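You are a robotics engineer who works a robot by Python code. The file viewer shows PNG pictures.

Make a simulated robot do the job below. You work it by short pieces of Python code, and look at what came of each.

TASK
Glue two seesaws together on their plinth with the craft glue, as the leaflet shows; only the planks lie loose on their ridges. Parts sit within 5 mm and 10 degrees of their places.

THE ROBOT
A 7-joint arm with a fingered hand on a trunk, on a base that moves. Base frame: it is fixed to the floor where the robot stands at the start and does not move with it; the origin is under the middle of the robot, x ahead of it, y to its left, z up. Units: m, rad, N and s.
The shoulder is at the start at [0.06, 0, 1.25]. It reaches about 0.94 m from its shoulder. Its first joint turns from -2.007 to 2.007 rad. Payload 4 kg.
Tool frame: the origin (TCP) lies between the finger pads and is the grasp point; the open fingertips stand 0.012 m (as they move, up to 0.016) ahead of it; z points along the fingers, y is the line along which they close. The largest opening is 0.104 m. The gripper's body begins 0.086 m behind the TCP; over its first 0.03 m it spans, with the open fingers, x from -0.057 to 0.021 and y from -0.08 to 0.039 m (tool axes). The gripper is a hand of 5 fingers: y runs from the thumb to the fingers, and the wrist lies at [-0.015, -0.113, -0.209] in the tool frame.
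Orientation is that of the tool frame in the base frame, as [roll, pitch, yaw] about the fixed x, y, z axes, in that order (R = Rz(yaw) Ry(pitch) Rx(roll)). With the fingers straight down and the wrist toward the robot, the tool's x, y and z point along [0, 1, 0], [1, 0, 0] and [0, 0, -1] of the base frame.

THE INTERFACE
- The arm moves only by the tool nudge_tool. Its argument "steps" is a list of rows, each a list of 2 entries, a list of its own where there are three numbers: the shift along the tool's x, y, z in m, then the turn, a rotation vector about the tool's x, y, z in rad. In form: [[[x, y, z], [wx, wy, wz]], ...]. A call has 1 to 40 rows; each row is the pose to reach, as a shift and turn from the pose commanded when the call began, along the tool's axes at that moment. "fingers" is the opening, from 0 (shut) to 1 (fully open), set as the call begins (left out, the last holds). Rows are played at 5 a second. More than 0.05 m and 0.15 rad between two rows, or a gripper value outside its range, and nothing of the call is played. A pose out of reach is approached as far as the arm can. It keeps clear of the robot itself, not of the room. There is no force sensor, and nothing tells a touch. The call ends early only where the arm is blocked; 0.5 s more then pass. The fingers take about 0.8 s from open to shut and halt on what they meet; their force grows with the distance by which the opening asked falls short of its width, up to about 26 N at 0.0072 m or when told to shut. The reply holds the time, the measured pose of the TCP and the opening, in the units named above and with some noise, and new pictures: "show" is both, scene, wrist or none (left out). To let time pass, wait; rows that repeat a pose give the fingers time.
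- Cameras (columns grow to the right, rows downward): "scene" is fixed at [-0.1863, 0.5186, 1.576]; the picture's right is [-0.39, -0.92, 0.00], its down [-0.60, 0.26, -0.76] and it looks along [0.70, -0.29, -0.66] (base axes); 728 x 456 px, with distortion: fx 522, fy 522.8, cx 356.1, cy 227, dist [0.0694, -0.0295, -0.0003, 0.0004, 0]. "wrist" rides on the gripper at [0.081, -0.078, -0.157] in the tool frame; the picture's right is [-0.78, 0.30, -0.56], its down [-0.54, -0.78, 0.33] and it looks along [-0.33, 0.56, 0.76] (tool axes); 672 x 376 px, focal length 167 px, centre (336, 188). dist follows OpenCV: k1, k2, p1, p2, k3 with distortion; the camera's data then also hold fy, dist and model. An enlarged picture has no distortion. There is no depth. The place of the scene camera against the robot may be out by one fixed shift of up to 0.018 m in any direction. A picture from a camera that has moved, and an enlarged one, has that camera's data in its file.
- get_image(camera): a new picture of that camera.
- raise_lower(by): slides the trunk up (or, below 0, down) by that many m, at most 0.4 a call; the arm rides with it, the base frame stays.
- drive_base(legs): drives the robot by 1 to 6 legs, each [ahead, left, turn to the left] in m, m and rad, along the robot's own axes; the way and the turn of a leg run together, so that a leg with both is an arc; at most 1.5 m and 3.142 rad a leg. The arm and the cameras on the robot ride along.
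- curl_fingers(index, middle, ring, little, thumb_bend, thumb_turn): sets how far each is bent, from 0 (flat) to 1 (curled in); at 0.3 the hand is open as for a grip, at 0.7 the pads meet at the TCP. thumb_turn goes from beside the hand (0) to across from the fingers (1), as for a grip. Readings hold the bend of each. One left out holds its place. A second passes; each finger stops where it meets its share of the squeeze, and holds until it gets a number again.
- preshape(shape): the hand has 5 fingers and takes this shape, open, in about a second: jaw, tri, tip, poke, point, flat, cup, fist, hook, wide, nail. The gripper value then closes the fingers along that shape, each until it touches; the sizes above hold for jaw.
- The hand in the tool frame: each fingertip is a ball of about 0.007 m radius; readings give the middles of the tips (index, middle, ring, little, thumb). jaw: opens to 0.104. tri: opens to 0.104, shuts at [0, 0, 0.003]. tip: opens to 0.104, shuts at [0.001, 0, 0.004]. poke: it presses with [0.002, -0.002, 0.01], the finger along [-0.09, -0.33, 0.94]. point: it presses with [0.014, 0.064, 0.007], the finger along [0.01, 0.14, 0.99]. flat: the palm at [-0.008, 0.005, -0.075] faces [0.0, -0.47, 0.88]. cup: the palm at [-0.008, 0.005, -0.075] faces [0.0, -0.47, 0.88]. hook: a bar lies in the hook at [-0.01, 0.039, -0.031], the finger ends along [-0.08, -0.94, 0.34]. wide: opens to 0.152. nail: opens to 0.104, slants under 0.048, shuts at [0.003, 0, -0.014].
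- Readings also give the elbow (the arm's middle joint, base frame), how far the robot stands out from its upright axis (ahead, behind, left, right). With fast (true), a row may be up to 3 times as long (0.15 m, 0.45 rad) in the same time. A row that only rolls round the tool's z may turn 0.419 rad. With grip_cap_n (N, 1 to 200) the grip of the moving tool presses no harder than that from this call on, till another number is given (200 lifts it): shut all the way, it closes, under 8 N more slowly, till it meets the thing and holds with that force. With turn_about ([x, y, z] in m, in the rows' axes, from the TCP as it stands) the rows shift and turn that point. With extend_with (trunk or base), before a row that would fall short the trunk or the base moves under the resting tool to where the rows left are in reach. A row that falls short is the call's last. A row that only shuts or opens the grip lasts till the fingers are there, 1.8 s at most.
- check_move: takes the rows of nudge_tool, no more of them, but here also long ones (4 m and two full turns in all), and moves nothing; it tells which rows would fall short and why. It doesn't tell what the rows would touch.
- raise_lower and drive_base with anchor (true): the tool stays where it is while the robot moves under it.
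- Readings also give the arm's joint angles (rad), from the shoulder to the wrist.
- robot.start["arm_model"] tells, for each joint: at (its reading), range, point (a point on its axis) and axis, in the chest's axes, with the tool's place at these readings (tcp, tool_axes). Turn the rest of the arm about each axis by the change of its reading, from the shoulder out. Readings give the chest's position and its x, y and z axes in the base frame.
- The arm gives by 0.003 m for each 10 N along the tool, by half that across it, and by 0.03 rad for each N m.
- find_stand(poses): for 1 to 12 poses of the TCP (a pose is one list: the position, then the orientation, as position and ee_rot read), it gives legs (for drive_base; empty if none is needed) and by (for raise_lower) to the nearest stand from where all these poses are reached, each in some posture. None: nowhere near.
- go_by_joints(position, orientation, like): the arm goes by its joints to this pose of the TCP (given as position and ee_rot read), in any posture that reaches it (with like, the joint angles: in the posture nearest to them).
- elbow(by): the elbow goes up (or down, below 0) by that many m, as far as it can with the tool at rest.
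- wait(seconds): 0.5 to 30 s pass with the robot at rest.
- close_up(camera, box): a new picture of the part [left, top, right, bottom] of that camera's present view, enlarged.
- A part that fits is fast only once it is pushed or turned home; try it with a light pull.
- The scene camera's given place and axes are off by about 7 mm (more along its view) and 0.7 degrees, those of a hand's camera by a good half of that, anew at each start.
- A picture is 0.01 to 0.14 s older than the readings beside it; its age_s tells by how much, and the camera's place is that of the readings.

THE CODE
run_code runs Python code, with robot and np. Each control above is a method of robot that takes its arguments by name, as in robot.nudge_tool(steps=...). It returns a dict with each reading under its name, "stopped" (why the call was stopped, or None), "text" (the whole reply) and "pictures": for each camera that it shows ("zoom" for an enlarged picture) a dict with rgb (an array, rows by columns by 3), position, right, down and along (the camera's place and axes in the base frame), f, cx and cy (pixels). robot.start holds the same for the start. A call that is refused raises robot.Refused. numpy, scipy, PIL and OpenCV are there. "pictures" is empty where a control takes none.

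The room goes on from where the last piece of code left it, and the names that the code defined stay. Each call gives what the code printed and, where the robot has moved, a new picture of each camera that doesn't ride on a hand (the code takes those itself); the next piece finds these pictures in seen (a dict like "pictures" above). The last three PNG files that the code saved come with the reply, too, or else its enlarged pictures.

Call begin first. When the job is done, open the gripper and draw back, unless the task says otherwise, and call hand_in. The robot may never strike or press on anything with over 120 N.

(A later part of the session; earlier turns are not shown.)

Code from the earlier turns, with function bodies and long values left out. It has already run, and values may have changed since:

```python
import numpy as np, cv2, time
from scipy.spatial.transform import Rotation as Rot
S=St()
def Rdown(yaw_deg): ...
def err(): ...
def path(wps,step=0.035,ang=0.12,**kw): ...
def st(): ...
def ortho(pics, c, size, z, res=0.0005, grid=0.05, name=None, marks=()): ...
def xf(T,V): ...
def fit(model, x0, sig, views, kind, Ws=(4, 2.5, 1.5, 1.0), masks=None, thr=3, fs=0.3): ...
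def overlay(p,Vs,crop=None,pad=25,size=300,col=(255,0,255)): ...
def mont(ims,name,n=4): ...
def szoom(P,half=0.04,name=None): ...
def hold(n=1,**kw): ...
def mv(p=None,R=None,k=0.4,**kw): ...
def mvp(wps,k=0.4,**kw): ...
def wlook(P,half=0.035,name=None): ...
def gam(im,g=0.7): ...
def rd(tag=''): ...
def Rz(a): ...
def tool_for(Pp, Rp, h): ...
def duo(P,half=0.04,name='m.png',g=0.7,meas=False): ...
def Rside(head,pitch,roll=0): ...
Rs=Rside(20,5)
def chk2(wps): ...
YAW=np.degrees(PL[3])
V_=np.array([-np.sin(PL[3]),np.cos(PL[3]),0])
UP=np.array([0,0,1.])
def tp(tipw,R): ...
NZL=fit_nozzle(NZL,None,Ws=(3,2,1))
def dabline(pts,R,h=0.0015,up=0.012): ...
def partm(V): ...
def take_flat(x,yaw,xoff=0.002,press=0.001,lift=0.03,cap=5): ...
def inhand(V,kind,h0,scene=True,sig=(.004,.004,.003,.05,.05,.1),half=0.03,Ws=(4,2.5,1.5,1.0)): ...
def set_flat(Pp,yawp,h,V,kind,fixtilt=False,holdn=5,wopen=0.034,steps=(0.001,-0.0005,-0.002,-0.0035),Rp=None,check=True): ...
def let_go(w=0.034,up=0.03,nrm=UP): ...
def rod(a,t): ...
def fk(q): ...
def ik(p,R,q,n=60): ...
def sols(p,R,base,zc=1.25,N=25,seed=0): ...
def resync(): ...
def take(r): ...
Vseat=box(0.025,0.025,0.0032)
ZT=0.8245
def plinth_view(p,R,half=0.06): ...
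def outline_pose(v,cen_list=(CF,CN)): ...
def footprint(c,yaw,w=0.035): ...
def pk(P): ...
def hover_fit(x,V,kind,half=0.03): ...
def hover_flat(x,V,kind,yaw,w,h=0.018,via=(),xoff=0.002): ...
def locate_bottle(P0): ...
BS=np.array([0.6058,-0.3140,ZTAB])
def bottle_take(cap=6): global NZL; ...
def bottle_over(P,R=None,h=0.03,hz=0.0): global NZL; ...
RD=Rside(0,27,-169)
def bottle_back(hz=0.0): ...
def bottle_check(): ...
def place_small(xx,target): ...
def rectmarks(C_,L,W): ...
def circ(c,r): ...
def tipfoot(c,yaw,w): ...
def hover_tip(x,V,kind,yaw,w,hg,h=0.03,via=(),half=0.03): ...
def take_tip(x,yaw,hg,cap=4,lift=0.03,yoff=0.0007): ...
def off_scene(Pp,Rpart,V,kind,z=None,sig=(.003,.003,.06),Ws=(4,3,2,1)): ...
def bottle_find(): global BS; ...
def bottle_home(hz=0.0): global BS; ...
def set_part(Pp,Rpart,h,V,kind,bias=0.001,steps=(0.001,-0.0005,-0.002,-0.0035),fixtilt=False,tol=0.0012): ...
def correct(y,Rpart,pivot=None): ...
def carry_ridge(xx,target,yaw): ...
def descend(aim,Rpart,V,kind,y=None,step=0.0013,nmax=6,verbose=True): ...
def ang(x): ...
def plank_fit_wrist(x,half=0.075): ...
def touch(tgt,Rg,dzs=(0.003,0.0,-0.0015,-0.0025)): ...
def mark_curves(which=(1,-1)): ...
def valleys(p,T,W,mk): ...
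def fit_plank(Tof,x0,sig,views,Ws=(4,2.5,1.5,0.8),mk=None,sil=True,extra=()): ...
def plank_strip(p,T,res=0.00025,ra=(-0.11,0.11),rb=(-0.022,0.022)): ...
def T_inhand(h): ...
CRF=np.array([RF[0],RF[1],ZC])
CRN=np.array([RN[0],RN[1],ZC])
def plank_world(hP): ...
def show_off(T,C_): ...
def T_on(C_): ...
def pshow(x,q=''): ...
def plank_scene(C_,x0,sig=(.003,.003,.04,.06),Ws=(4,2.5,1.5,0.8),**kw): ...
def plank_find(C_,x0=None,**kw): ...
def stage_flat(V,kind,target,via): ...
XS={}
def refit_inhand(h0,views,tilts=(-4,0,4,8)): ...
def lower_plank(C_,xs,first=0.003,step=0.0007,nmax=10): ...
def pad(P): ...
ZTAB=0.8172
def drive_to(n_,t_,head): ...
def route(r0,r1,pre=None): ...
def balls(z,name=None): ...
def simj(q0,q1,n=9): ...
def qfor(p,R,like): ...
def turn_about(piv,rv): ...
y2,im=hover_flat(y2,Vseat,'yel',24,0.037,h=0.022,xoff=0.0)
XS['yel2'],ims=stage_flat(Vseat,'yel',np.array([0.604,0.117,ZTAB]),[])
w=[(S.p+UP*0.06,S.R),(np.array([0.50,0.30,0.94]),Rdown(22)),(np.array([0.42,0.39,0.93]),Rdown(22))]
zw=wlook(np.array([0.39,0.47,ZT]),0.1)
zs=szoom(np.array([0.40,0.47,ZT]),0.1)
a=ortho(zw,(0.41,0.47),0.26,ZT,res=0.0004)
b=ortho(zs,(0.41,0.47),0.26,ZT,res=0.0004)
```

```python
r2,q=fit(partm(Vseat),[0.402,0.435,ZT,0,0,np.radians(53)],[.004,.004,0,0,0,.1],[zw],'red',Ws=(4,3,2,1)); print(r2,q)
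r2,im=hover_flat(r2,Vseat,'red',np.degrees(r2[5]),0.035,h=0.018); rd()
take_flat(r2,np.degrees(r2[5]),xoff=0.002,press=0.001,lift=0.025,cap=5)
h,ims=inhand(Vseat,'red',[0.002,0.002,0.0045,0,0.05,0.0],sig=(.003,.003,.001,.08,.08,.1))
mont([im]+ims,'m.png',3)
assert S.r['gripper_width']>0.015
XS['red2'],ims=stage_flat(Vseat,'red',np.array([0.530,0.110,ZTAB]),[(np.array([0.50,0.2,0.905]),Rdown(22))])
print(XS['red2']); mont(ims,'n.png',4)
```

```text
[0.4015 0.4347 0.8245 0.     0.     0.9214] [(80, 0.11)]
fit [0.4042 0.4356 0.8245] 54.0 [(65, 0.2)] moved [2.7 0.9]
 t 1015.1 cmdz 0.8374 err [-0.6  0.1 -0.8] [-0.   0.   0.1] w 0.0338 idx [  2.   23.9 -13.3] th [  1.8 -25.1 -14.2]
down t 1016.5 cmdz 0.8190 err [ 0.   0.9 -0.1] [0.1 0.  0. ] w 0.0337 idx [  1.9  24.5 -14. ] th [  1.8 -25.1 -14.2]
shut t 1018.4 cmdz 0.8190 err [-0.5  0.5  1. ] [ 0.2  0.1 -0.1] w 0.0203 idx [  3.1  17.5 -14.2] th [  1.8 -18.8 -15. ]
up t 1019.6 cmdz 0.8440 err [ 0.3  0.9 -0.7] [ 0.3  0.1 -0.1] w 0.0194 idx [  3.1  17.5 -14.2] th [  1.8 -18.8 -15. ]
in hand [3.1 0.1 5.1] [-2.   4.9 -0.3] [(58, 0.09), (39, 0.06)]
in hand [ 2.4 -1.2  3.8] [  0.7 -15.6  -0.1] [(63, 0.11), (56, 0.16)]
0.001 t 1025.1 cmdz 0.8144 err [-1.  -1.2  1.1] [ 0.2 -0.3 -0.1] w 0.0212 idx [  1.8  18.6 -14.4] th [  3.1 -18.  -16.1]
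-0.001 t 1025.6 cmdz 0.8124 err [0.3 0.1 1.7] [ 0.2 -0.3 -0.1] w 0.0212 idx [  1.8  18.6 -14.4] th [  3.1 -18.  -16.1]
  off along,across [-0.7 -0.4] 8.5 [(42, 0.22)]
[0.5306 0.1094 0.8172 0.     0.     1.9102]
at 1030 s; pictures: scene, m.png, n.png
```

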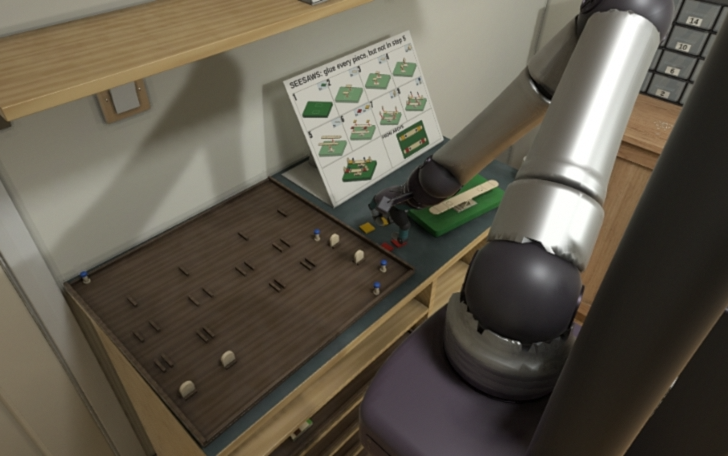

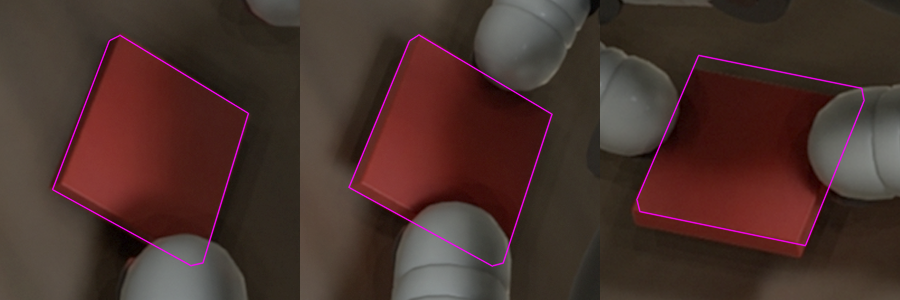

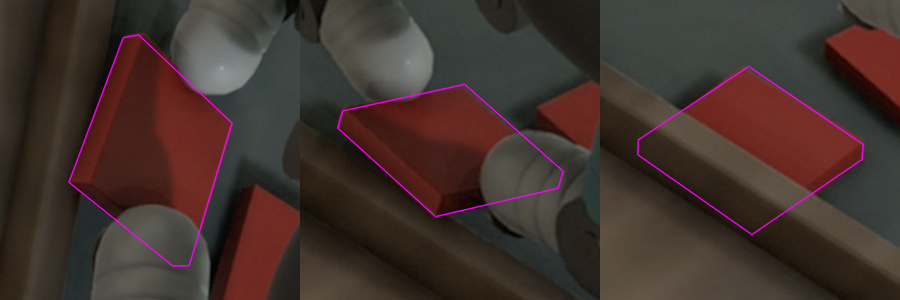

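```python
mv([0.585,0.04,0.92],Rdown(YAW),step=0.04)
zw=wlook(np.array([0.56,0.11,ZTAB]),0.09); zs=szoom(np.array([0.56,0.12,ZT]),0.09)
a=ortho(zw,(0.55,0.13),0.24,ZTAB,res=0.0004); b=ortho(zs,(0.55,0.13),0.24,ZTAB,res=0.0004)
mont([a,b],'m.png',2)
for k,kind in (('red1','red'),('red2','red'),('yel1','yel'),('yel2','yel')):
    x=np.array(XS[k]); x[2]=ZTAB
    xx,q=fit(partm(Vseat),x,[.004,.004,0,0,0,.1],[zw],kind,Ws=(4,3,2,1)); print(k,xx[:2],np.degrees(xx[5]).round(1),q); XS[k]=xx
```

```text
red1 [0.5354 0.0735] 101.2 [(80, 0.23)]
red2 [0.5284 0.1102] 112.7 [(80, 0.31)]
yel1 [0.614  0.0741] 102.9 [(80, 0.13)]
yel2 [0.6065 0.1179] 101.1 [(80, 0.2)]
at 1031 s; pictures: scene, m.png
```

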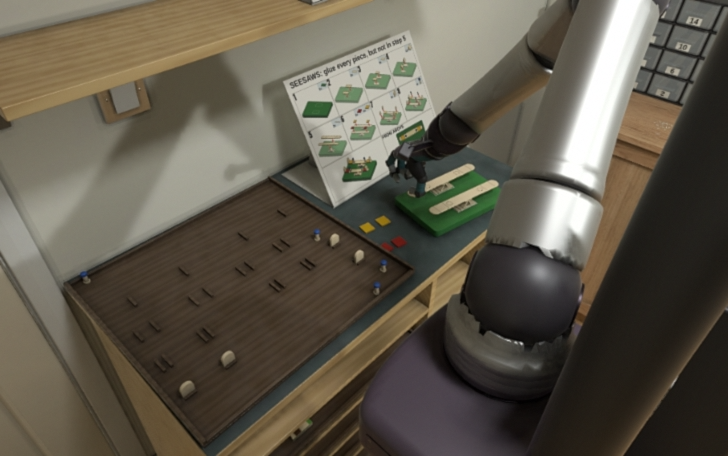

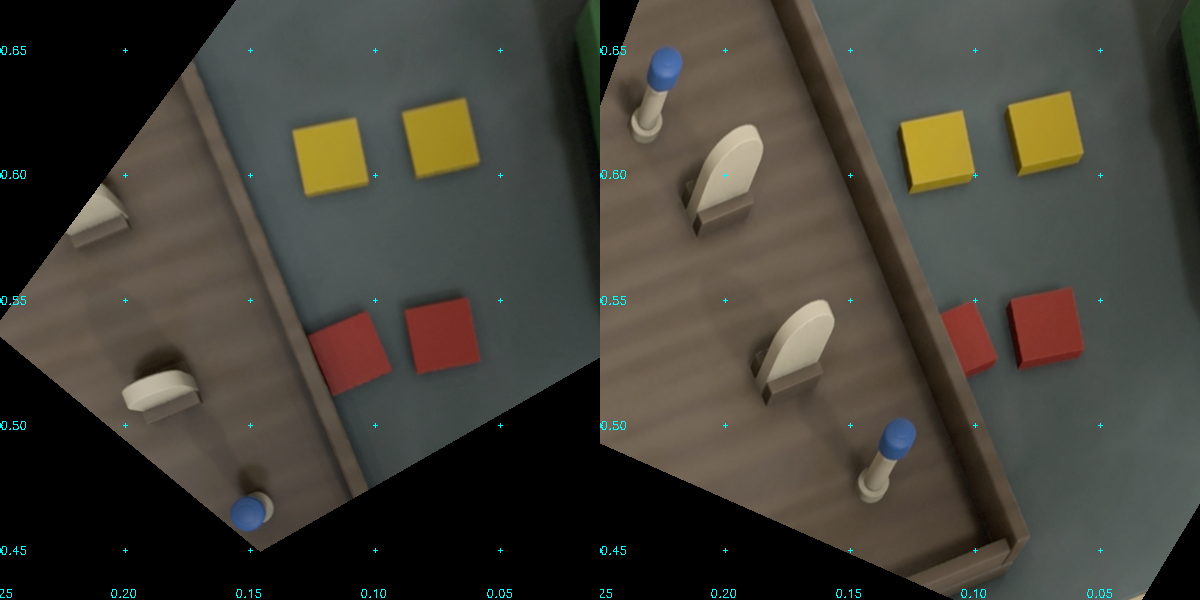

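```python
def ppose(C,xp,a,th=None,z=0.0016,b=0.0):
    T=T_on(C)([xp[0],xp[1],xp[2],xp[3] if th is None else th]); return T[0]+T[1]@[a,b,z],T[1]
def pick_seat(k,kind,xoff=0.002):
    x=np.array(XS[k]); yaw=np.degrees(x[5])-90
    x,im=hover_flat(x,Vseat,kind,yaw,0.035,h=0.022,xoff=xoff)
    take_flat(x,np.degrees(x[5])-90,xoff=xoff,press=0.001,lift=0.024,cap=5)
    assert S.r['gripper_width']>0.015
    return im
im=pick_seat('red2','red',xoff=0.0025)
xn,zs=plank_find(CRN)
P,Rq=ppose(CRN,xn,0.070)
pt,Rt=tool_for(P+Rq[:,2]*0.012,Rq,[0.002,0,0.0045,0,0,0])
mvp([(np.array([S.p[0],S.p[1],0.90]),S.R),(pt+UP*0.025,Rt),(pt,Rt,0.015)],step=0.04); mv(); rd()
h,ims=inhand(Vseat,'red',[0.002,0.001,0.0045,0,0.05,0.0],sig=(.003,.003,.001,.08,.08,.1))
zs=szoom(P-0.03*V_,0.06); zw=wlook(P,0.045)
mont([im]+ims,'n.png',3); mont([gam(zw['rgb']),gam(zs['rgb'])],'m.png',2)
```

```text
fit [0.53   0.1103 0.8172] 113.4 [(43, 0.2)] moved [1.6 0.1]
down t 1034.4 cmdz 0.8117 err [-0.1 -1.1  1.8] [ 0.3  0.1 -0.2] w 0.0349 idx [  1.8  23.8 -14.6] th [  2.7 -25.2 -14.2]
shut t 1035.5 cmdz 0.8117 err [ 0.2 -1.   1.8] [ 0.2  0.2 -0.2] w 0.0219 idx [  2.4  15.3 -13.3] th [  2.  -20.  -15.3]
up t 1036.7 cmdz 0.8357 err [-0.6 -0.3 -0.1] [ 0.2  0.2 -0.2] w 0.019 idx [  2.8  16.1 -13.1] th [  2.4 -19.6 -14.7]
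  plank along 0.1 across -0.1 yaw -0.8 tilt 0.3  [('e', 81, 0.05), ('m', 48, 0.13)]
 t 1039.2 cmdz 0.8740 err [ 0.2 -0.6 -0.2] [-0.   0.   0.1] w 0.019 idx [  2.8  16.1 -13.1] th [  2.4 -19.6 -14.7]
in hand [ 1.7 -0.1  3.1] [-1.5 15.5  0.5] [(66, 0.14), (60, 0.09)]
at 1039 s; pictures: scene, n.png, m.png
```

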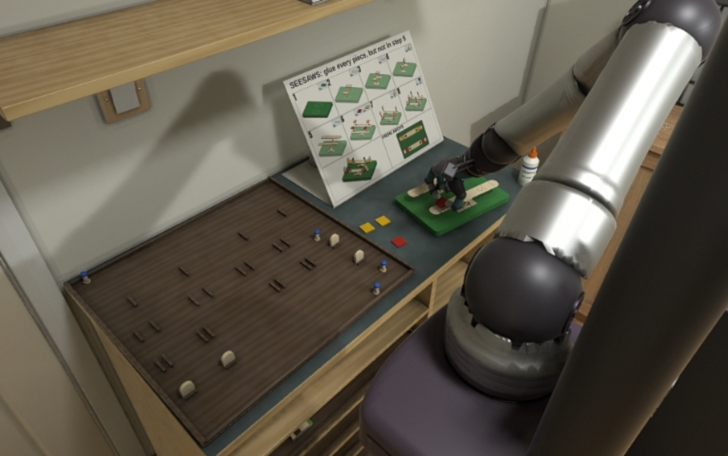

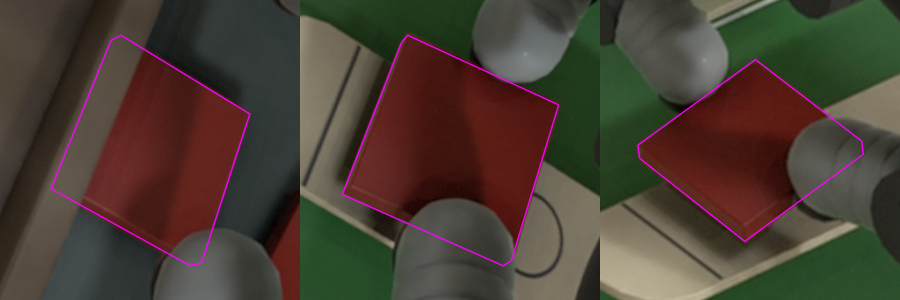

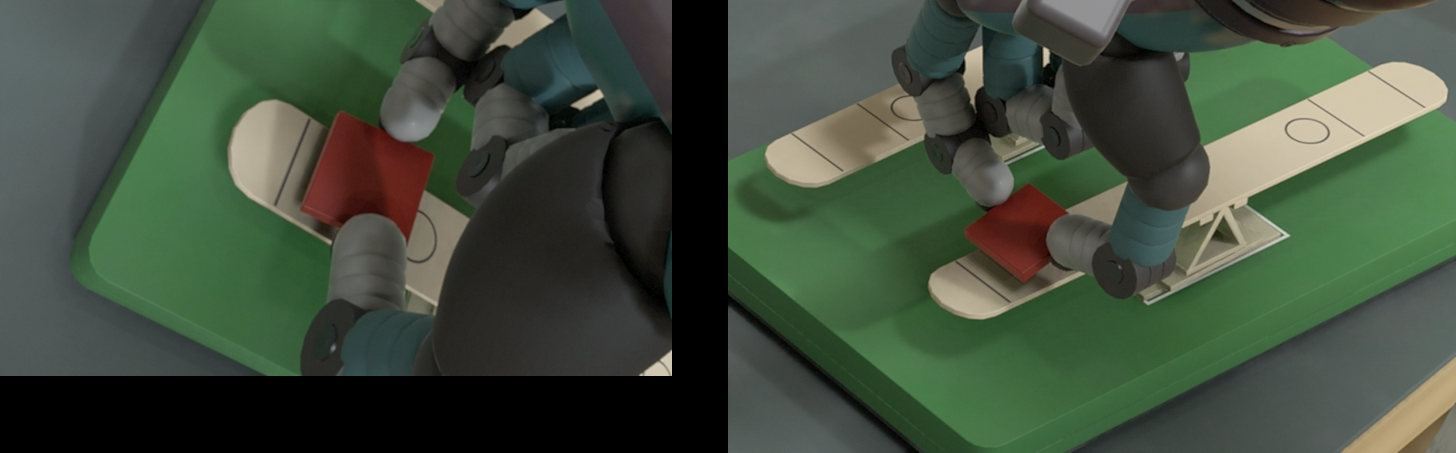

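```python
TH=np.radians(14.2)
def arc_rows(C,xp,a,h0,th0,th1,gap,Rrel=np.eye(3),b=0.0,n=None,z=0.0016):
    n=n or max(1,int(np.ceil(abs(th1-th0)/np.radians(2.5)))); w=[]
    for th in np.linspace(th0,th1,n+1):
        P,Rq=ppose(C,xp,a,th,z=z+gap,b=b); w.append((*tool_for(P,Rq@Rrel,h0),0.006))
    return w
def on_plank(C,xp,a,V,kind,Rrel=np.eye(3),y0=None,sig=(.003,.003,.06,0.0),z=0.0016,zs=None,Ws=(4,3,2,1)):
    s=np.sign(a); zs=zs or szoom(ppose(C,xp,a-s*0.04)[0],0.06)
    xp2,q=fit_plank(T_on(C),xp,(.003,.003,.04,.06),[zs],Ws=(5,3,1.5,0.8)); pshow(xp2,q)
    P,Rq=ppose(C,xp2,a,z=z)
    m=lambda y:[xf((P+Rq@[y[0],y[1],0],Rq@Rot.from_rotvec([0,y[3],0]).as_matrix()@Rz(y[2])@Rrel),V)]
    y,q=fit(m,[0,0,0,0] if y0 is None else y0,sig,[zs],kind,Ws=Ws,thr=2)
    print('  part along %.1f (at %.1f) across %.1f yaw %.1f pitch %.1f'%(y[0]*1e3,(a+y[0])*1e3,y[1]*1e3,np.degrees(y[2]),np.degrees(y[3])),q)
    return xp2,y,overlay(zs,m(y))
h0=np.array([h[0],h[1],0.0045,0,0,h[5]])
path(arc_rows(CRN,xn,0.070,h0,xn[3],TH,0.003)); rd()
ims=[]; xp=np.array([*xn[:3],TH]); y=np.array([-0.002,-0.002,0,0.2])
for g in (0.003,0.0015,0.0,-0.0015,-0.003):
    path(arc_rows(CRN,xn,0.070,h0,TH,TH,g)[:1]); hold(1); rd(g)
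    xp,y,im=on_plank(CRN,xp,0.070,Vseat,'red',y0=y,sig=(.003,.003,.06,.15)); ims.append(im)
    if err()[0][2]>1.8: break
zw=wlook(ppose(CRN,xp,0.07)[0],0.04); zs=szoom(ppose(CRN,xp,0.04)[0],0.05)
mont(ims,'n.png',5); mont([gam(zw['rgb']),gam(zs['rgb'])],'m.png',2)
```

```text
t 1041.4 cmdz 0.8492 err [-2.4  0.9  0.6] [ 0.2 -0.1 -0.1] w 0.019 idx [  2.8  16.1 -13.1] th [  2.4 -19.6 -14.7]
0.003 t 1042.1 cmdz 0.8492 err [-2.3  1.   0.4] [ 0.2  0.  -0.1] w 0.019 idx [  2.8  16.1 -13.1] th [  2.4 -19.6 -14.7]
  plank along 1.9 across -0.4 yaw -0.8 tilt 14.6  [('e', 50, 0.17), ('m', 15, 0.07)]
  part along -2.8 (at 67.2) across -1.1 yaw 0.6 pitch 9.5 [(63, 0.21)]
0.0015 t 1043.3 cmdz 0.8477 err [0.1 0.4 0.9] [ 0.2 -0.1 -0.1] w 0.019 idx [  2.8  16.1 -13.1] th [  2.4 -19.6 -14.7]
  plank along 1.9 across -0.4 yaw -0.8 tilt 14.3  [('e', 50, 0.19), ('m', 15, 0.1)]
  part along -1.6 (at 68.4) across -0.5 yaw 0.2 pitch 6.3 [(60, 0.1)]
0.0 t 1044.2 cmdz 0.8463 err [-0.1 -0.1  1.1] [ 0.2 -0.1 -0.1] w 0.019 idx [  2.8  16.1 -13.1] th [  2.4 -19.6 -14.7]
  plank along 1.7 across 0.4 yaw -2.0 tilt 14.7  [('e', 33, 0.23), ('m', 13, 0.05)]
  part along -0.2 (at 69.8) across 0.5 yaw 0.4 pitch 0.7 [(58, 0.08)]
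-0.0015 t 1045.1 cmdz 0.8448 err [-0.2  1.   3.2] [ 0.2 -0.1 -0. ] w 0.0201 idx [  2.9  16.5 -13.8] th [  2.9 -18.8 -15.1]
  plank along 1.8 across 1.0 yaw -2.1 tilt 14.3  [('e', 32, 0.26), ('m', 12, 0.11)]
  part along -0.3 (at 69.7) across 0.8 yaw 0.4 pitch 0.9 [(57, 0.08)]
at 1045 s; pictures: scene, n.png, m.png
```

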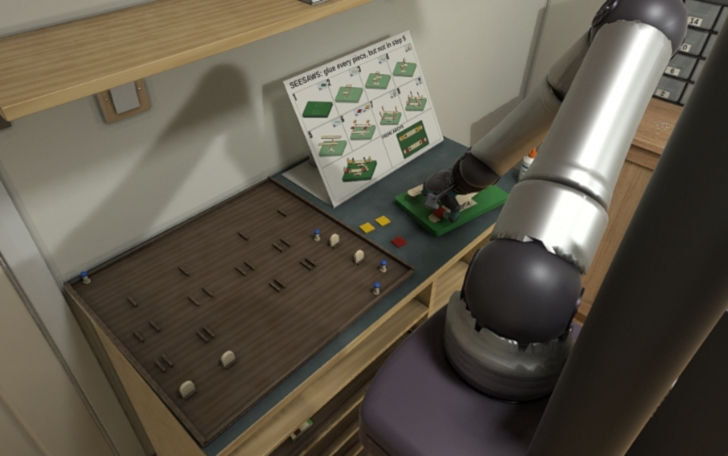

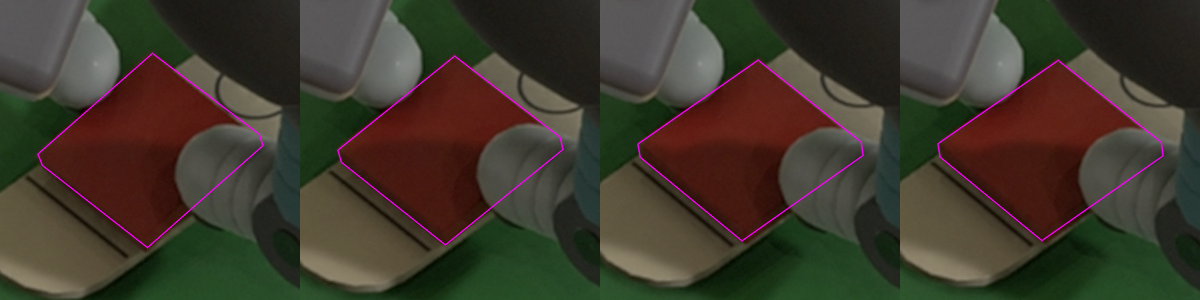

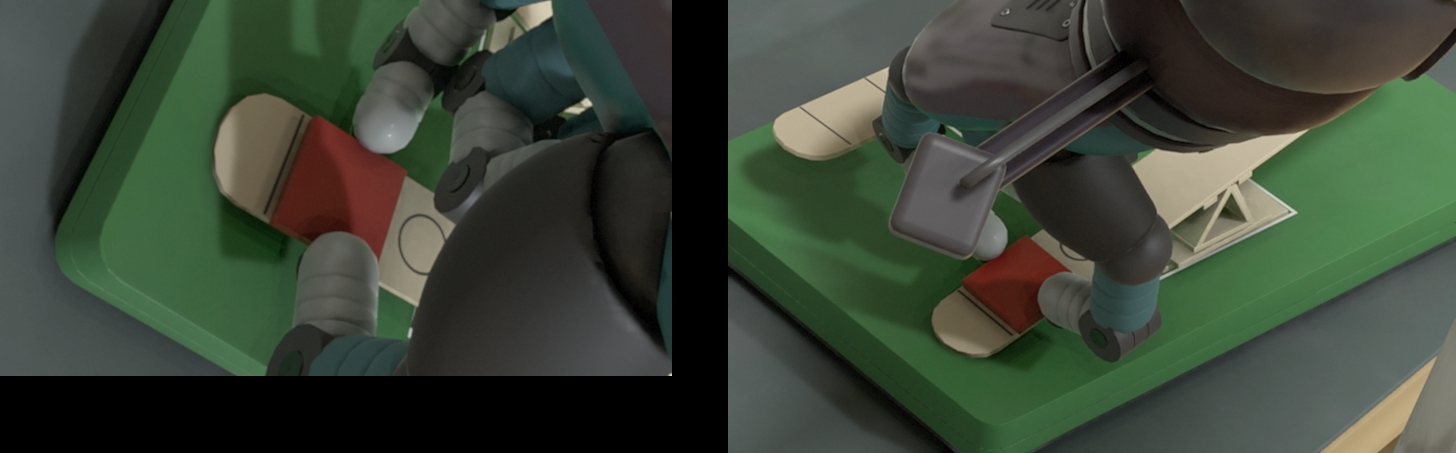

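```python
path(arc_rows(CRN,xn,0.070,h0,TH,TH,0.002)[:1]); path(arc_rows(CRN,xn,0.070,h0,TH,0,0.003)); 
mv(S.p+UP*0.035,step=0.012); xn2,zs=plank_find(CRN)
tg=np.array([0.478,0.057,ZTAB])
mvp([(tg+UP*0.08,Rdown(22)),(tg+UP*0.012,Rdown(22),0.02)],step=0.04); mv()
h,ims=inhand(Vseat,'red',[0.002,0.0,0.0045,0,0.05,0],sig=(.003,.003,.001,.08,.08,.1))
pt,Rt=set_flat(tg,22+90,h,Vseat,'red',holdn=1,check=False,steps=(0.001,-0.0005,-0.0015))
ya,ima=off_scene(tg,Rz(np.radians(112)),Vseat,'red')
let_go(up=0.05); yb,imb=off_scene(tg,Rz(np.radians(112)),Vseat,'red')
XS['red2']=np.array([*(tg+Rz(np.radians(112))@[yb[0],yb[1],0]),0,0,np.radians(112)+yb[2]])
xn,zs=plank_find(CRN); xf_,zf=plank_find(CRF)
mont(ims+[ima,imb],'m.png',4)
```

```text
plank along 1.7 across 0.0 yaw -0.6 tilt 14.3  [('e', 101, 0.07), ('m', 68, 0.07)]
in hand [ 1.7 -0.2  3. ] [-0.6  6.5  1. ] [(59, 0.21), (60, 0.11)]
0.001 t 1052.9 cmdz 0.8152 err [ 0.8 -1.6  0.1] [-0.3  0.2 -0.1] w 0.0192 idx [  2.9  16.5 -13.8] th [  1.9 -18.8 -13.5]
-0.0005 t 1053.5 cmdz 0.8137 err [-0.2 -1.4 -0.4] [-0.1  0.2 -0.1] w 0.0193 idx [  3.3  16.1 -13.5] th [  1.9 -19.  -15.6]
-0.0015 t 1053.8 cmdz 0.8127 err [-0.2 -1.4  0.5] [-0.3  0.2 -0.1] w 0.0194 idx [  3.3  16.1 -13.5] th [  1.9 -19.  -15.6]
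  off along,across [-1.   0.2] 1.5 [(62, 0.12)]
  off along,across [-1.   0.5] 1.5 [(80, 0.14)]
  plank along -0.6 across -1.2 yaw -0.1 tilt -14.4  [('m', 9, 0.14)]
  plank along -0.0 across -0.1 yaw -0.0 tilt 0.1  [('e', 89, 0.09), ('m', 51, 0.07)]
at 1057 s; pictures: scene, m.png
```

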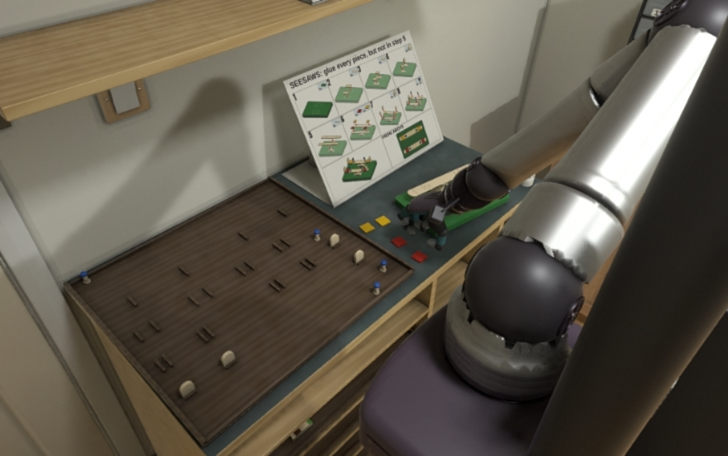

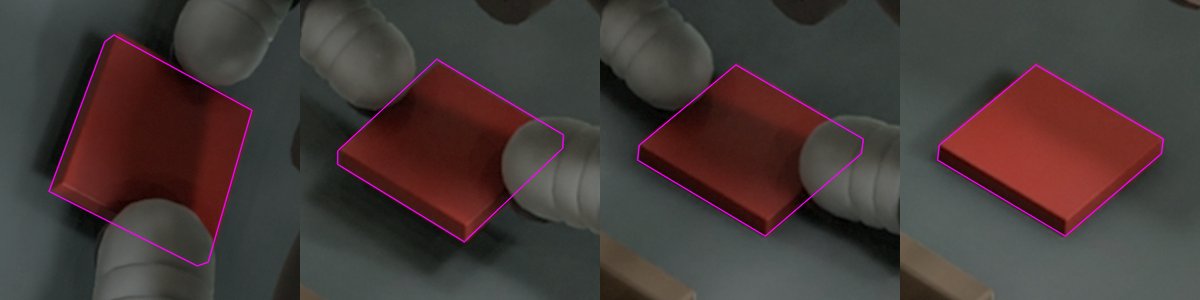

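```python
mvp([(S.p+UP*0.06,S.R),(np.array([0.55,-0.2,0.99]),Rdown(5))],step=0.045,ang=0.14); st()
print(BS,Rs,NZL)
NZL=np.array([0.0715,-0.0015,-0.006,np.radians(5),0])
ps=BS+[0,0,0.043]-0.001*Rs[:,2]; pre=ps-0.07*Rs[:,2]; hz=0.04
w=[([0.53,-0.32,1.0],Rside(20,45,-45)),(pre+[0,0,0.11],Rs),(pre,Rs),(ps,Rs),(ps+[0,0,0.1+hz],Rs),([0.58,-0.2,0.96+hz],Rside(10,15,-30)),tp([0.57,-0.12,0.965+hz],Rside(8,28,-80)),tp([0.58,-0.11,0.915+hz],Rside(4,28,-130))]
for C_,a in ((CRF,0.071),(CRN,0.071),(CRN,-0.071),(CRF,-0.071)):
    w+=[tp(C_+a*V_+[0,0,0.03],RD),tp(C_+a*V_-[0,0,0.016],RD)]
print(chk2(w))
xn,zs=plank_find(CRN); xf_,zf=plank_find(CRF)
```

```text
t 1059.6 p [0.55, -0.1997, 0.9904] w 0.0343 err mm [0.  0.2 0.2] deg [ 0.14 -0.01  0.14] 
  q [1.578, 0.937, 0.559, 1.346, 0.18, 0.581, -1.15] elbow [0.1822, -0.0677, 1.3871] trunk [-0.758, 0.232] base [0.0249, 0.1705, 0.385]
[ 0.6051 -0.3151  0.8165] [[ 0.0819  0.342   0.9361]
 [ 0.0298 -0.9397  0.3407]
 [ 0.9962  0.     -0.0872]] [ 0.0734 -0.0017 -0.009   0.0679  0.01  ]
every row is in reach
  plank along 1.7 across 0.0 yaw -0.6 tilt 14.3  [('e', 111, 0.06), ('m', 68, 0.06)]
  plank along -0.0 across -0.2 yaw -0.0 tilt 0.1  [('e', 116, 0.1), ('m', 68, 0.1)]
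at 1060 s; pictures: scene, 1541_zoom.png, 1542_zoom.png
```

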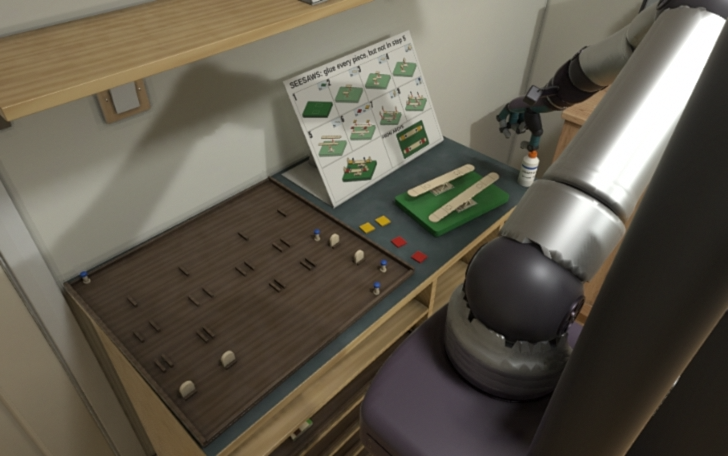

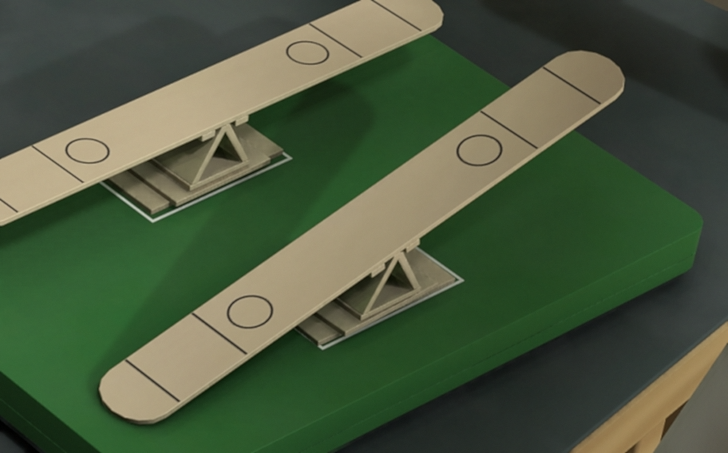

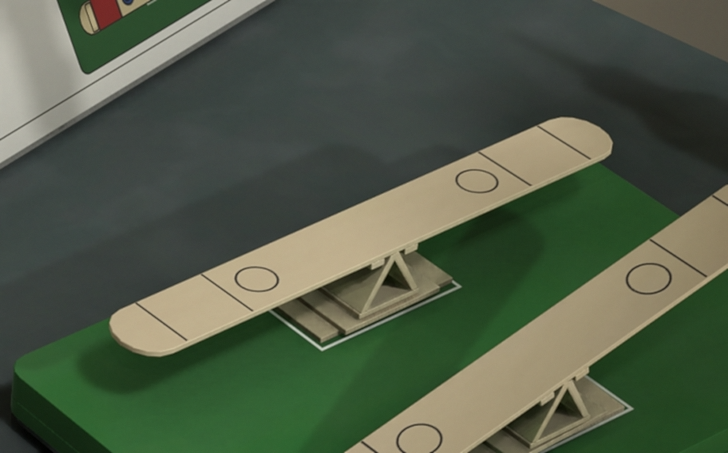

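```python
bottle_find(); print(BS)
bottle_take()
PA,_=ppose(CRF,xf_,0.071)
bottle_over(PA,R=RD,h=0.022,hz=0.04)
xf_,zf=plank_find(CRF,x0=xf_)
duo(PA+UP*0.01,0.05,'m.png');
```

```text
bottle [ 0.6048 -0.3157] [(70, 0.22), (74, 0.23), (68, 0.17)]
bottle [ 0.6069 -0.3176] [(62, 0.27), (70, 0.33), (72, 0.05)]
edge gap 0.03461844021858007
[ 0.6054 -0.3156  0.8172]
t 1069.3 p [0.5384, -0.3406, 0.867] w 0.0647 err mm [-0.3 -0.5  0.4] deg [-0.03 -0.06 -0.09] 
  q [1.733, 1.653, 0.389, 0.946, 1.815, 0.953, -1.248] elbow [0.1572, -0.148, 1.1525] trunk [-0.758, 0.232] base [0.0249, 0.1705, 0.385]
shut t 1074.0 cmdz 0.8602 err [ 0.3 -0.7 -0.2] [ 0.1 -0.  -0.1] w 0.0303 idx [ 7.3 21.2  4. ] th [  0.  -25.3   3. ]
t 1082.0 p [0.6675, -0.0357, 0.9498] w 0.0302 err mm [-0.4  1.   0.5] deg [-0.14  0.05 -0.02] 
  q [1.752, 1.583, 1.201, 1.393, 0.106, 0.616, -2.967] elbow [0.1501, -0.1524, 1.1677] trunk [-0.758, 0.232] base [0.0249, 0.1705, 0.385]
tip in tool [72.2 -0.3 -4.2] [3.1 0.9] [(68, 0.19), (62, 0.11), (47, 0.33), (67, 0.15)] tip world [ 0.632  -0.0233  0.8881]
  plank along -0.0 across -0.2 yaw -0.0 tilt 0.1  [('e', 116, 0.09), ('m', 68, 0.09)]
at 1082 s; pictures: scene, n.png, m.png
```

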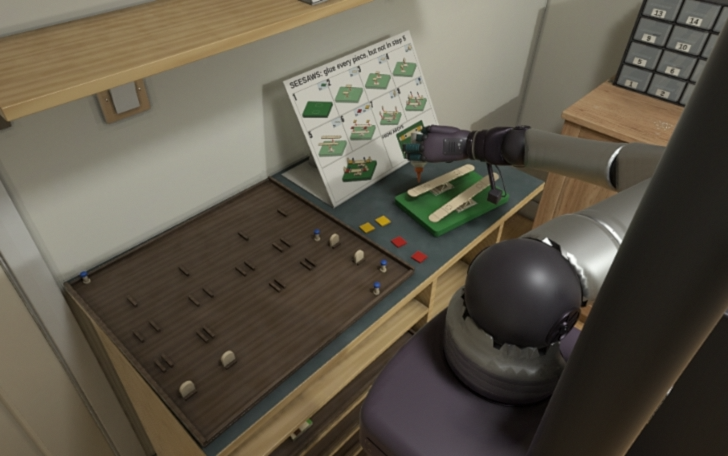

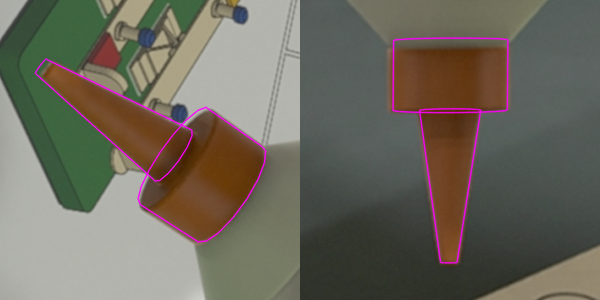

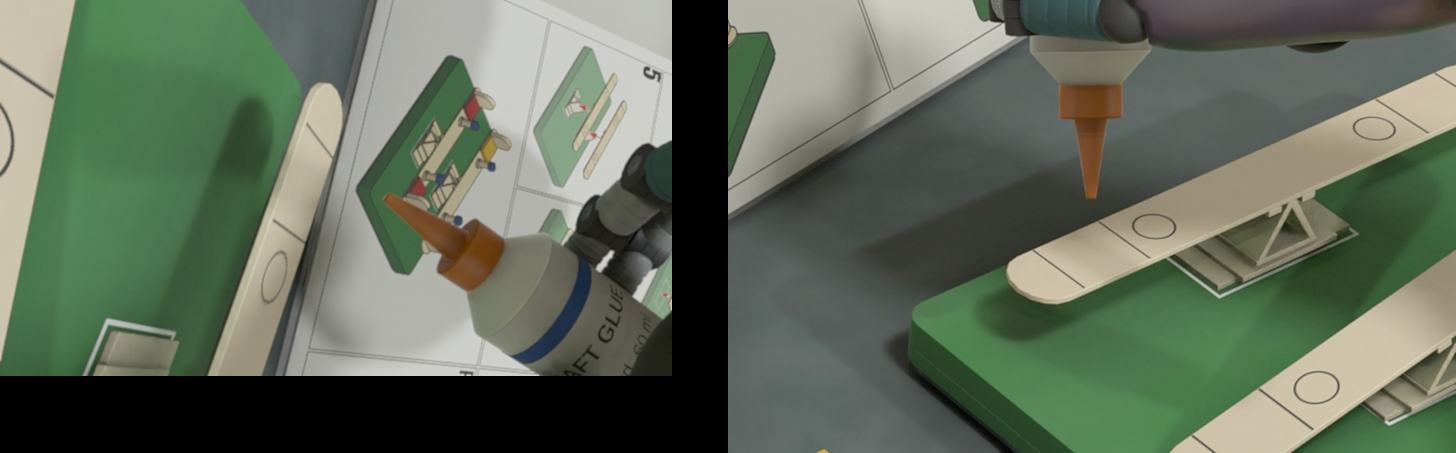

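```python
def dab_plank(C,xp,as_,h=0.001,up=0.014):
    pts=[ppose(C,xp,a)[0] for a in as_]
    dabline(pts,RD,h=h,up=up); return S.r['clock']
tA=dab_plank(CRF,xf_,(0.0755,0.0665)); rd()
xf2,zf=plank_find(CRF,x0=xf_)
duo(PA,0.03,'m.png');
```

```text
t 1085.5 cmdz 0.9423 err [-0.   0.  -1.3] [-0.2  0.  -0.1] w 0.0309 idx [ 8.4 21.   4.2] th [  0.  -24.7   3.3]
  plank along 0.0 across -0.1 yaw -0.0 tilt 0.1  [('e', 113, 0.1), ('m', 68, 0.09)]
at 1086 s; pictures: scene, m.png
```

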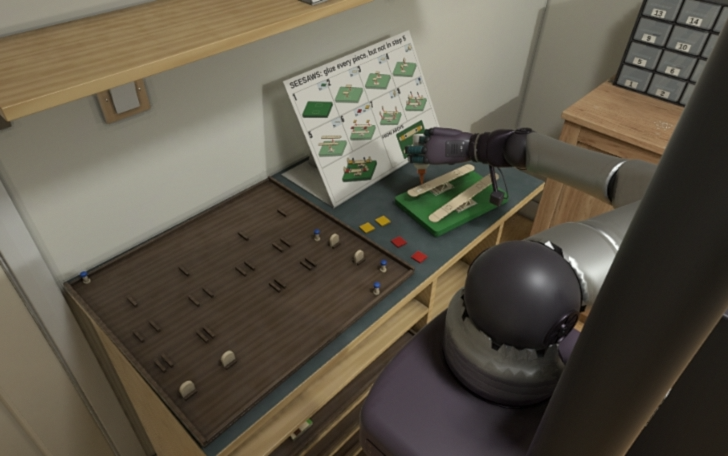

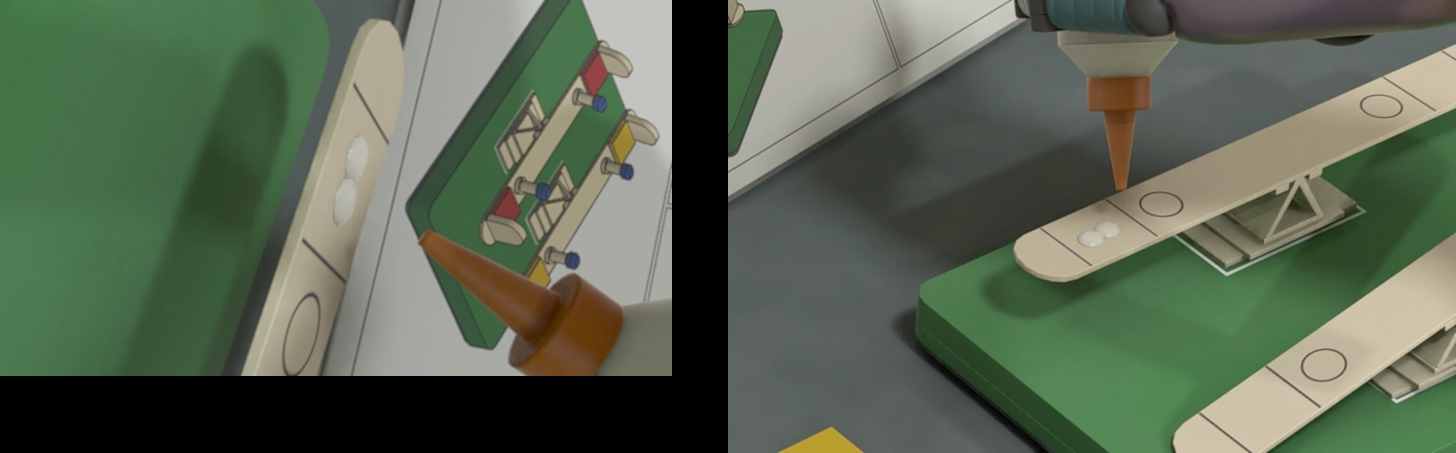

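```python
PB,_=ppose(CRN,xn,0.071)
mvp([tp([PB[0],PB[1],0.884],RD),tp(PB+UP*0.02,RD)],step=0.03)
tB=dab_plank(CRN,xn,(0.0755,0.0665),h=0.0012); rd()
duo(PB,0.03,'m.png');
```

```text
t 1089.9 cmdz 0.9259 err [ 0.1  0.3 -0.8] [-0.2  0.1  0.1] w 0.0323 idx [ 8.4 21.   4.2] th [  0.  -24.7   3.3]
at 1090 s; pictures: scene, m.png
```

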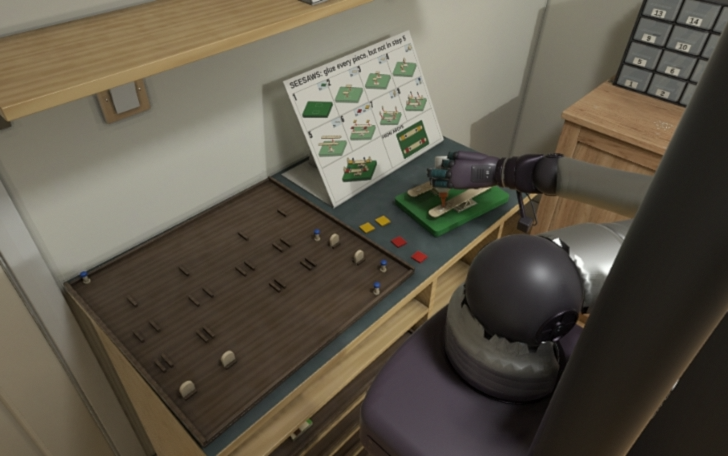

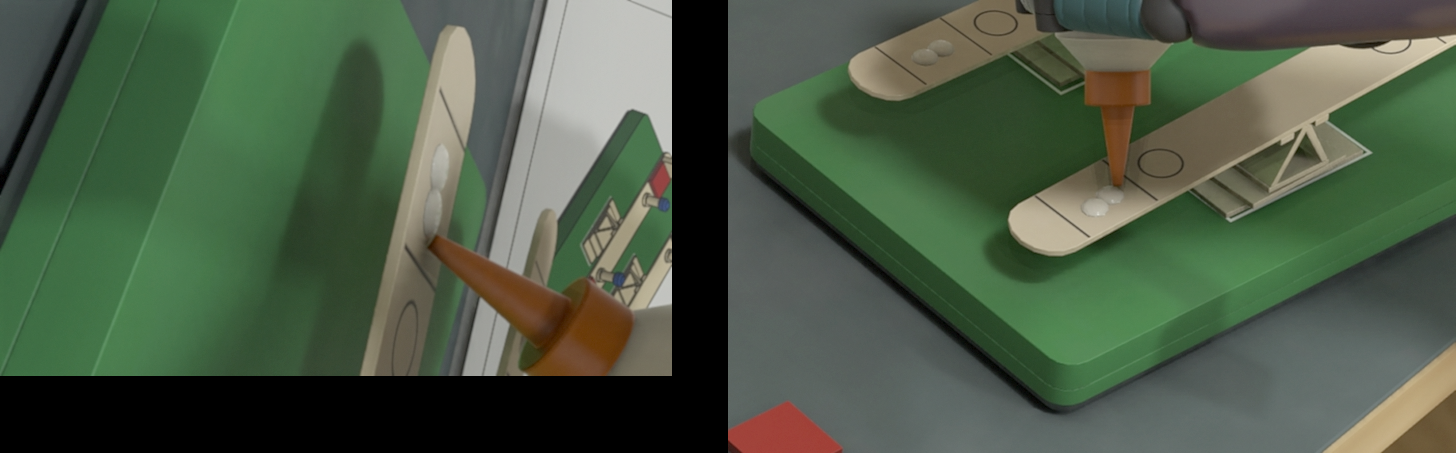

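```python
z=bottle_home(hz=0.04); xb_,imb=bottle_check()
r=robot.preshape(shape='nail'); S.r=r
mvp([(np.array([0.58,-0.05,0.97]),Rdown(YAW))],step=0.048,ang=0.145,fingers=0.035/0.104)
im=pick_seat('yel1','yel')
xf_,zf=plank_find(CRF,x0=xf_)
def hover_seat(C,xp,a,kind,gap=0.012,zc=0.905):
    P,Rq=ppose(C,xp,a); pt,Rt=tool_for(P+Rq[:,2]*gap,Rq,[0.002,0,0.0045,0,0,0])
    mvp([(np.array([S.p[0],S.p[1],max(zc,S.p[2])]),S.R),(np.array([pt[0],pt[1],max(zc,pt[2]+0.015)]),Rt),(pt,Rt,0.018)],step=0.045,ang=0.14); mv(); rd()
    h,ims=inhand(Vseat,kind,[0.002,0.001,0.004,0,0.12,0.0],sig=(.003,.003,.001,.08,.12,.1))
    return h,ims
h,ims=hover_seat(CRF,xf_,0.070,'yel')
mont([imb,im]+ims,'n.png',4); print('open',S.r['clock']-tA)
```

```text
0.002 t 1097.6 cmdz 0.8622 err [-0.7  0.4 -0.7] [ 0.1 -0.1  0.1] w 0.0303 idx [ 9.7 21.2  2.7] th [  0.  -24.7   3.3]
-0.001 t 1098.3 cmdz 0.8592 err [-0.4 -0.8  1.1] [-0.  -0.1  0.1] w 0.0303 idx [ 8.7 21.7  3.9] th [  1.7 -24.6   3.3]
-0.003 t 1099.0 cmdz 0.8572 err [-0.1 -1.8  1.3] [-0.1 -0.2  0. ] w 0.0308 idx [ 8.7 21.7  3.9] th [  1.7 -24.6   3.3]
bottle(scene) [ 0.6068 -0.3155] [(60, 0.35), (46, 0.33), (65, 0.1)]
fit [0.6142 0.074  0.8172] 104.1 [(70, 0.3)] moved [ 0.1 -0.1]
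down t 1111.6 cmdz 0.8117 err [ 0.2 -1.   1.2] [ 0.  -0.  -0.1] w 0.0351 idx [  2.1  23.7 -13.7] th [  1.6 -24.3 -15.5]
shut t 1112.9 cmdz 0.8117 err [-1.  -0.4  2.7] [-0.   0.  -0.1] w 0.0208 idx [  3.   15.8 -14. ] th [  1.2 -20.1 -14.9]
up t 1113.9 cmdz 0.8357 err [ 0.1  1.5 -0.8] [-0.   0.  -0.1] w 0.0193 idx [  2.8  16.9 -12.4] th [  2.1 -19.  -15.4]
  plank along -0.1 across -0.3 yaw -0.1 tilt 0.1  [('e', 92, 0.1), ('m', 59, 0.1)]
 t 1116.1 cmdz 0.8738 err [ 0.2 -0.  -0.5] [ 0.1 -0.1  0.1] w 0.0193 idx [  2.8  16.9 -12.4] th [  2.1 -19.  -15.4]
in hand [2.5 0.7 4. ] [ 2.2 15.1 -2.4] [(64, 0.11), (53, 0.15)]
open 30.59999999999991
at 1116 s; pictures: scene, n.png
```

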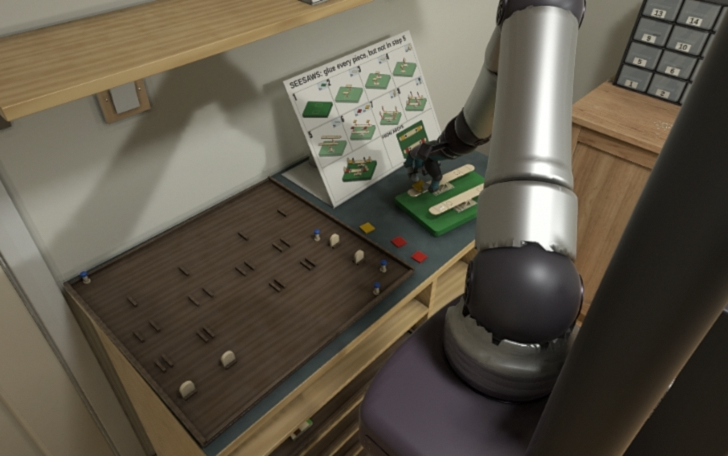

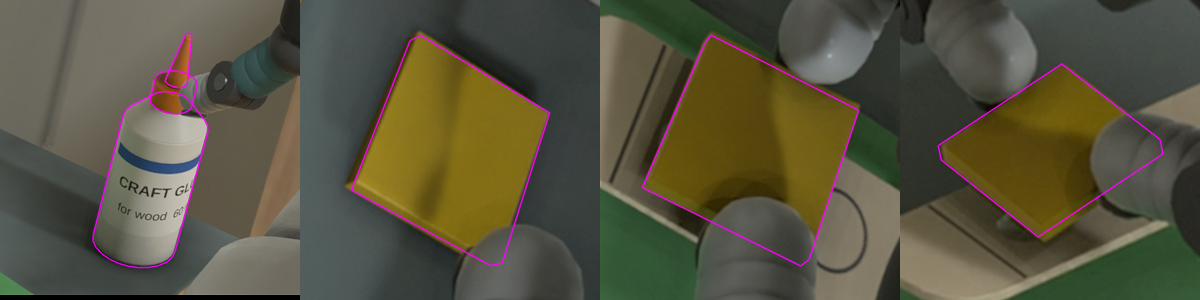

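```python
def seat_down(C,xp0,a,h,kind):
    s=np.sign(a); h0=np.array([h[0],h[1],0.0045,0,0,0.5*h[5]])
    path(arc_rows(C,xp0,a,h0,xp0[3],s*TH,0.003)+arc_rows(C,xp0,a,h0,s*TH,s*TH,0.0015)[:1]+arc_rows(C,xp0,a,h0,s*TH,s*TH,0.0002)[:1]); rd('down')
    xp,y,im=on_plank(C,np.array([*xp0[:3],s*TH]),a,Vseat,kind,y0=[0,0,0,0.03],sig=(.003,.003,.06,.1))
    return xp,y,im
xp,y,im=seat_down(CRF,xf_,0.0695,h,'yel')
zw=wlook(ppose(CRF,xp,0.07)[0],0.035); zs=szoom(ppose(CRF,xp,0.05)[0],0.05)
mont([gam(zw['rgb']),gam(zs['rgb']),im],'m.png',2); print('open',S.r['clock']-tA)
```

```text
down t 1118.5 cmdz 0.8469 err [-0.1 -1.4  0.1] [-0.1  0.3  0. ] w 0.0189 idx [  3.7  16.5 -13.1] th [  1.8 -18.7 -14.3]
  plank along 0.6 across -1.7 yaw -0.2 tilt 14.6  [('e', 60, 0.23), ('m', 41, 0.08)]
  part along -1.0 (at 68.5) across 0.8 yaw 2.2 pitch 0.9 [(61, 0.08)]
open 33.0
at 1119 s; pictures: scene, m.png
```

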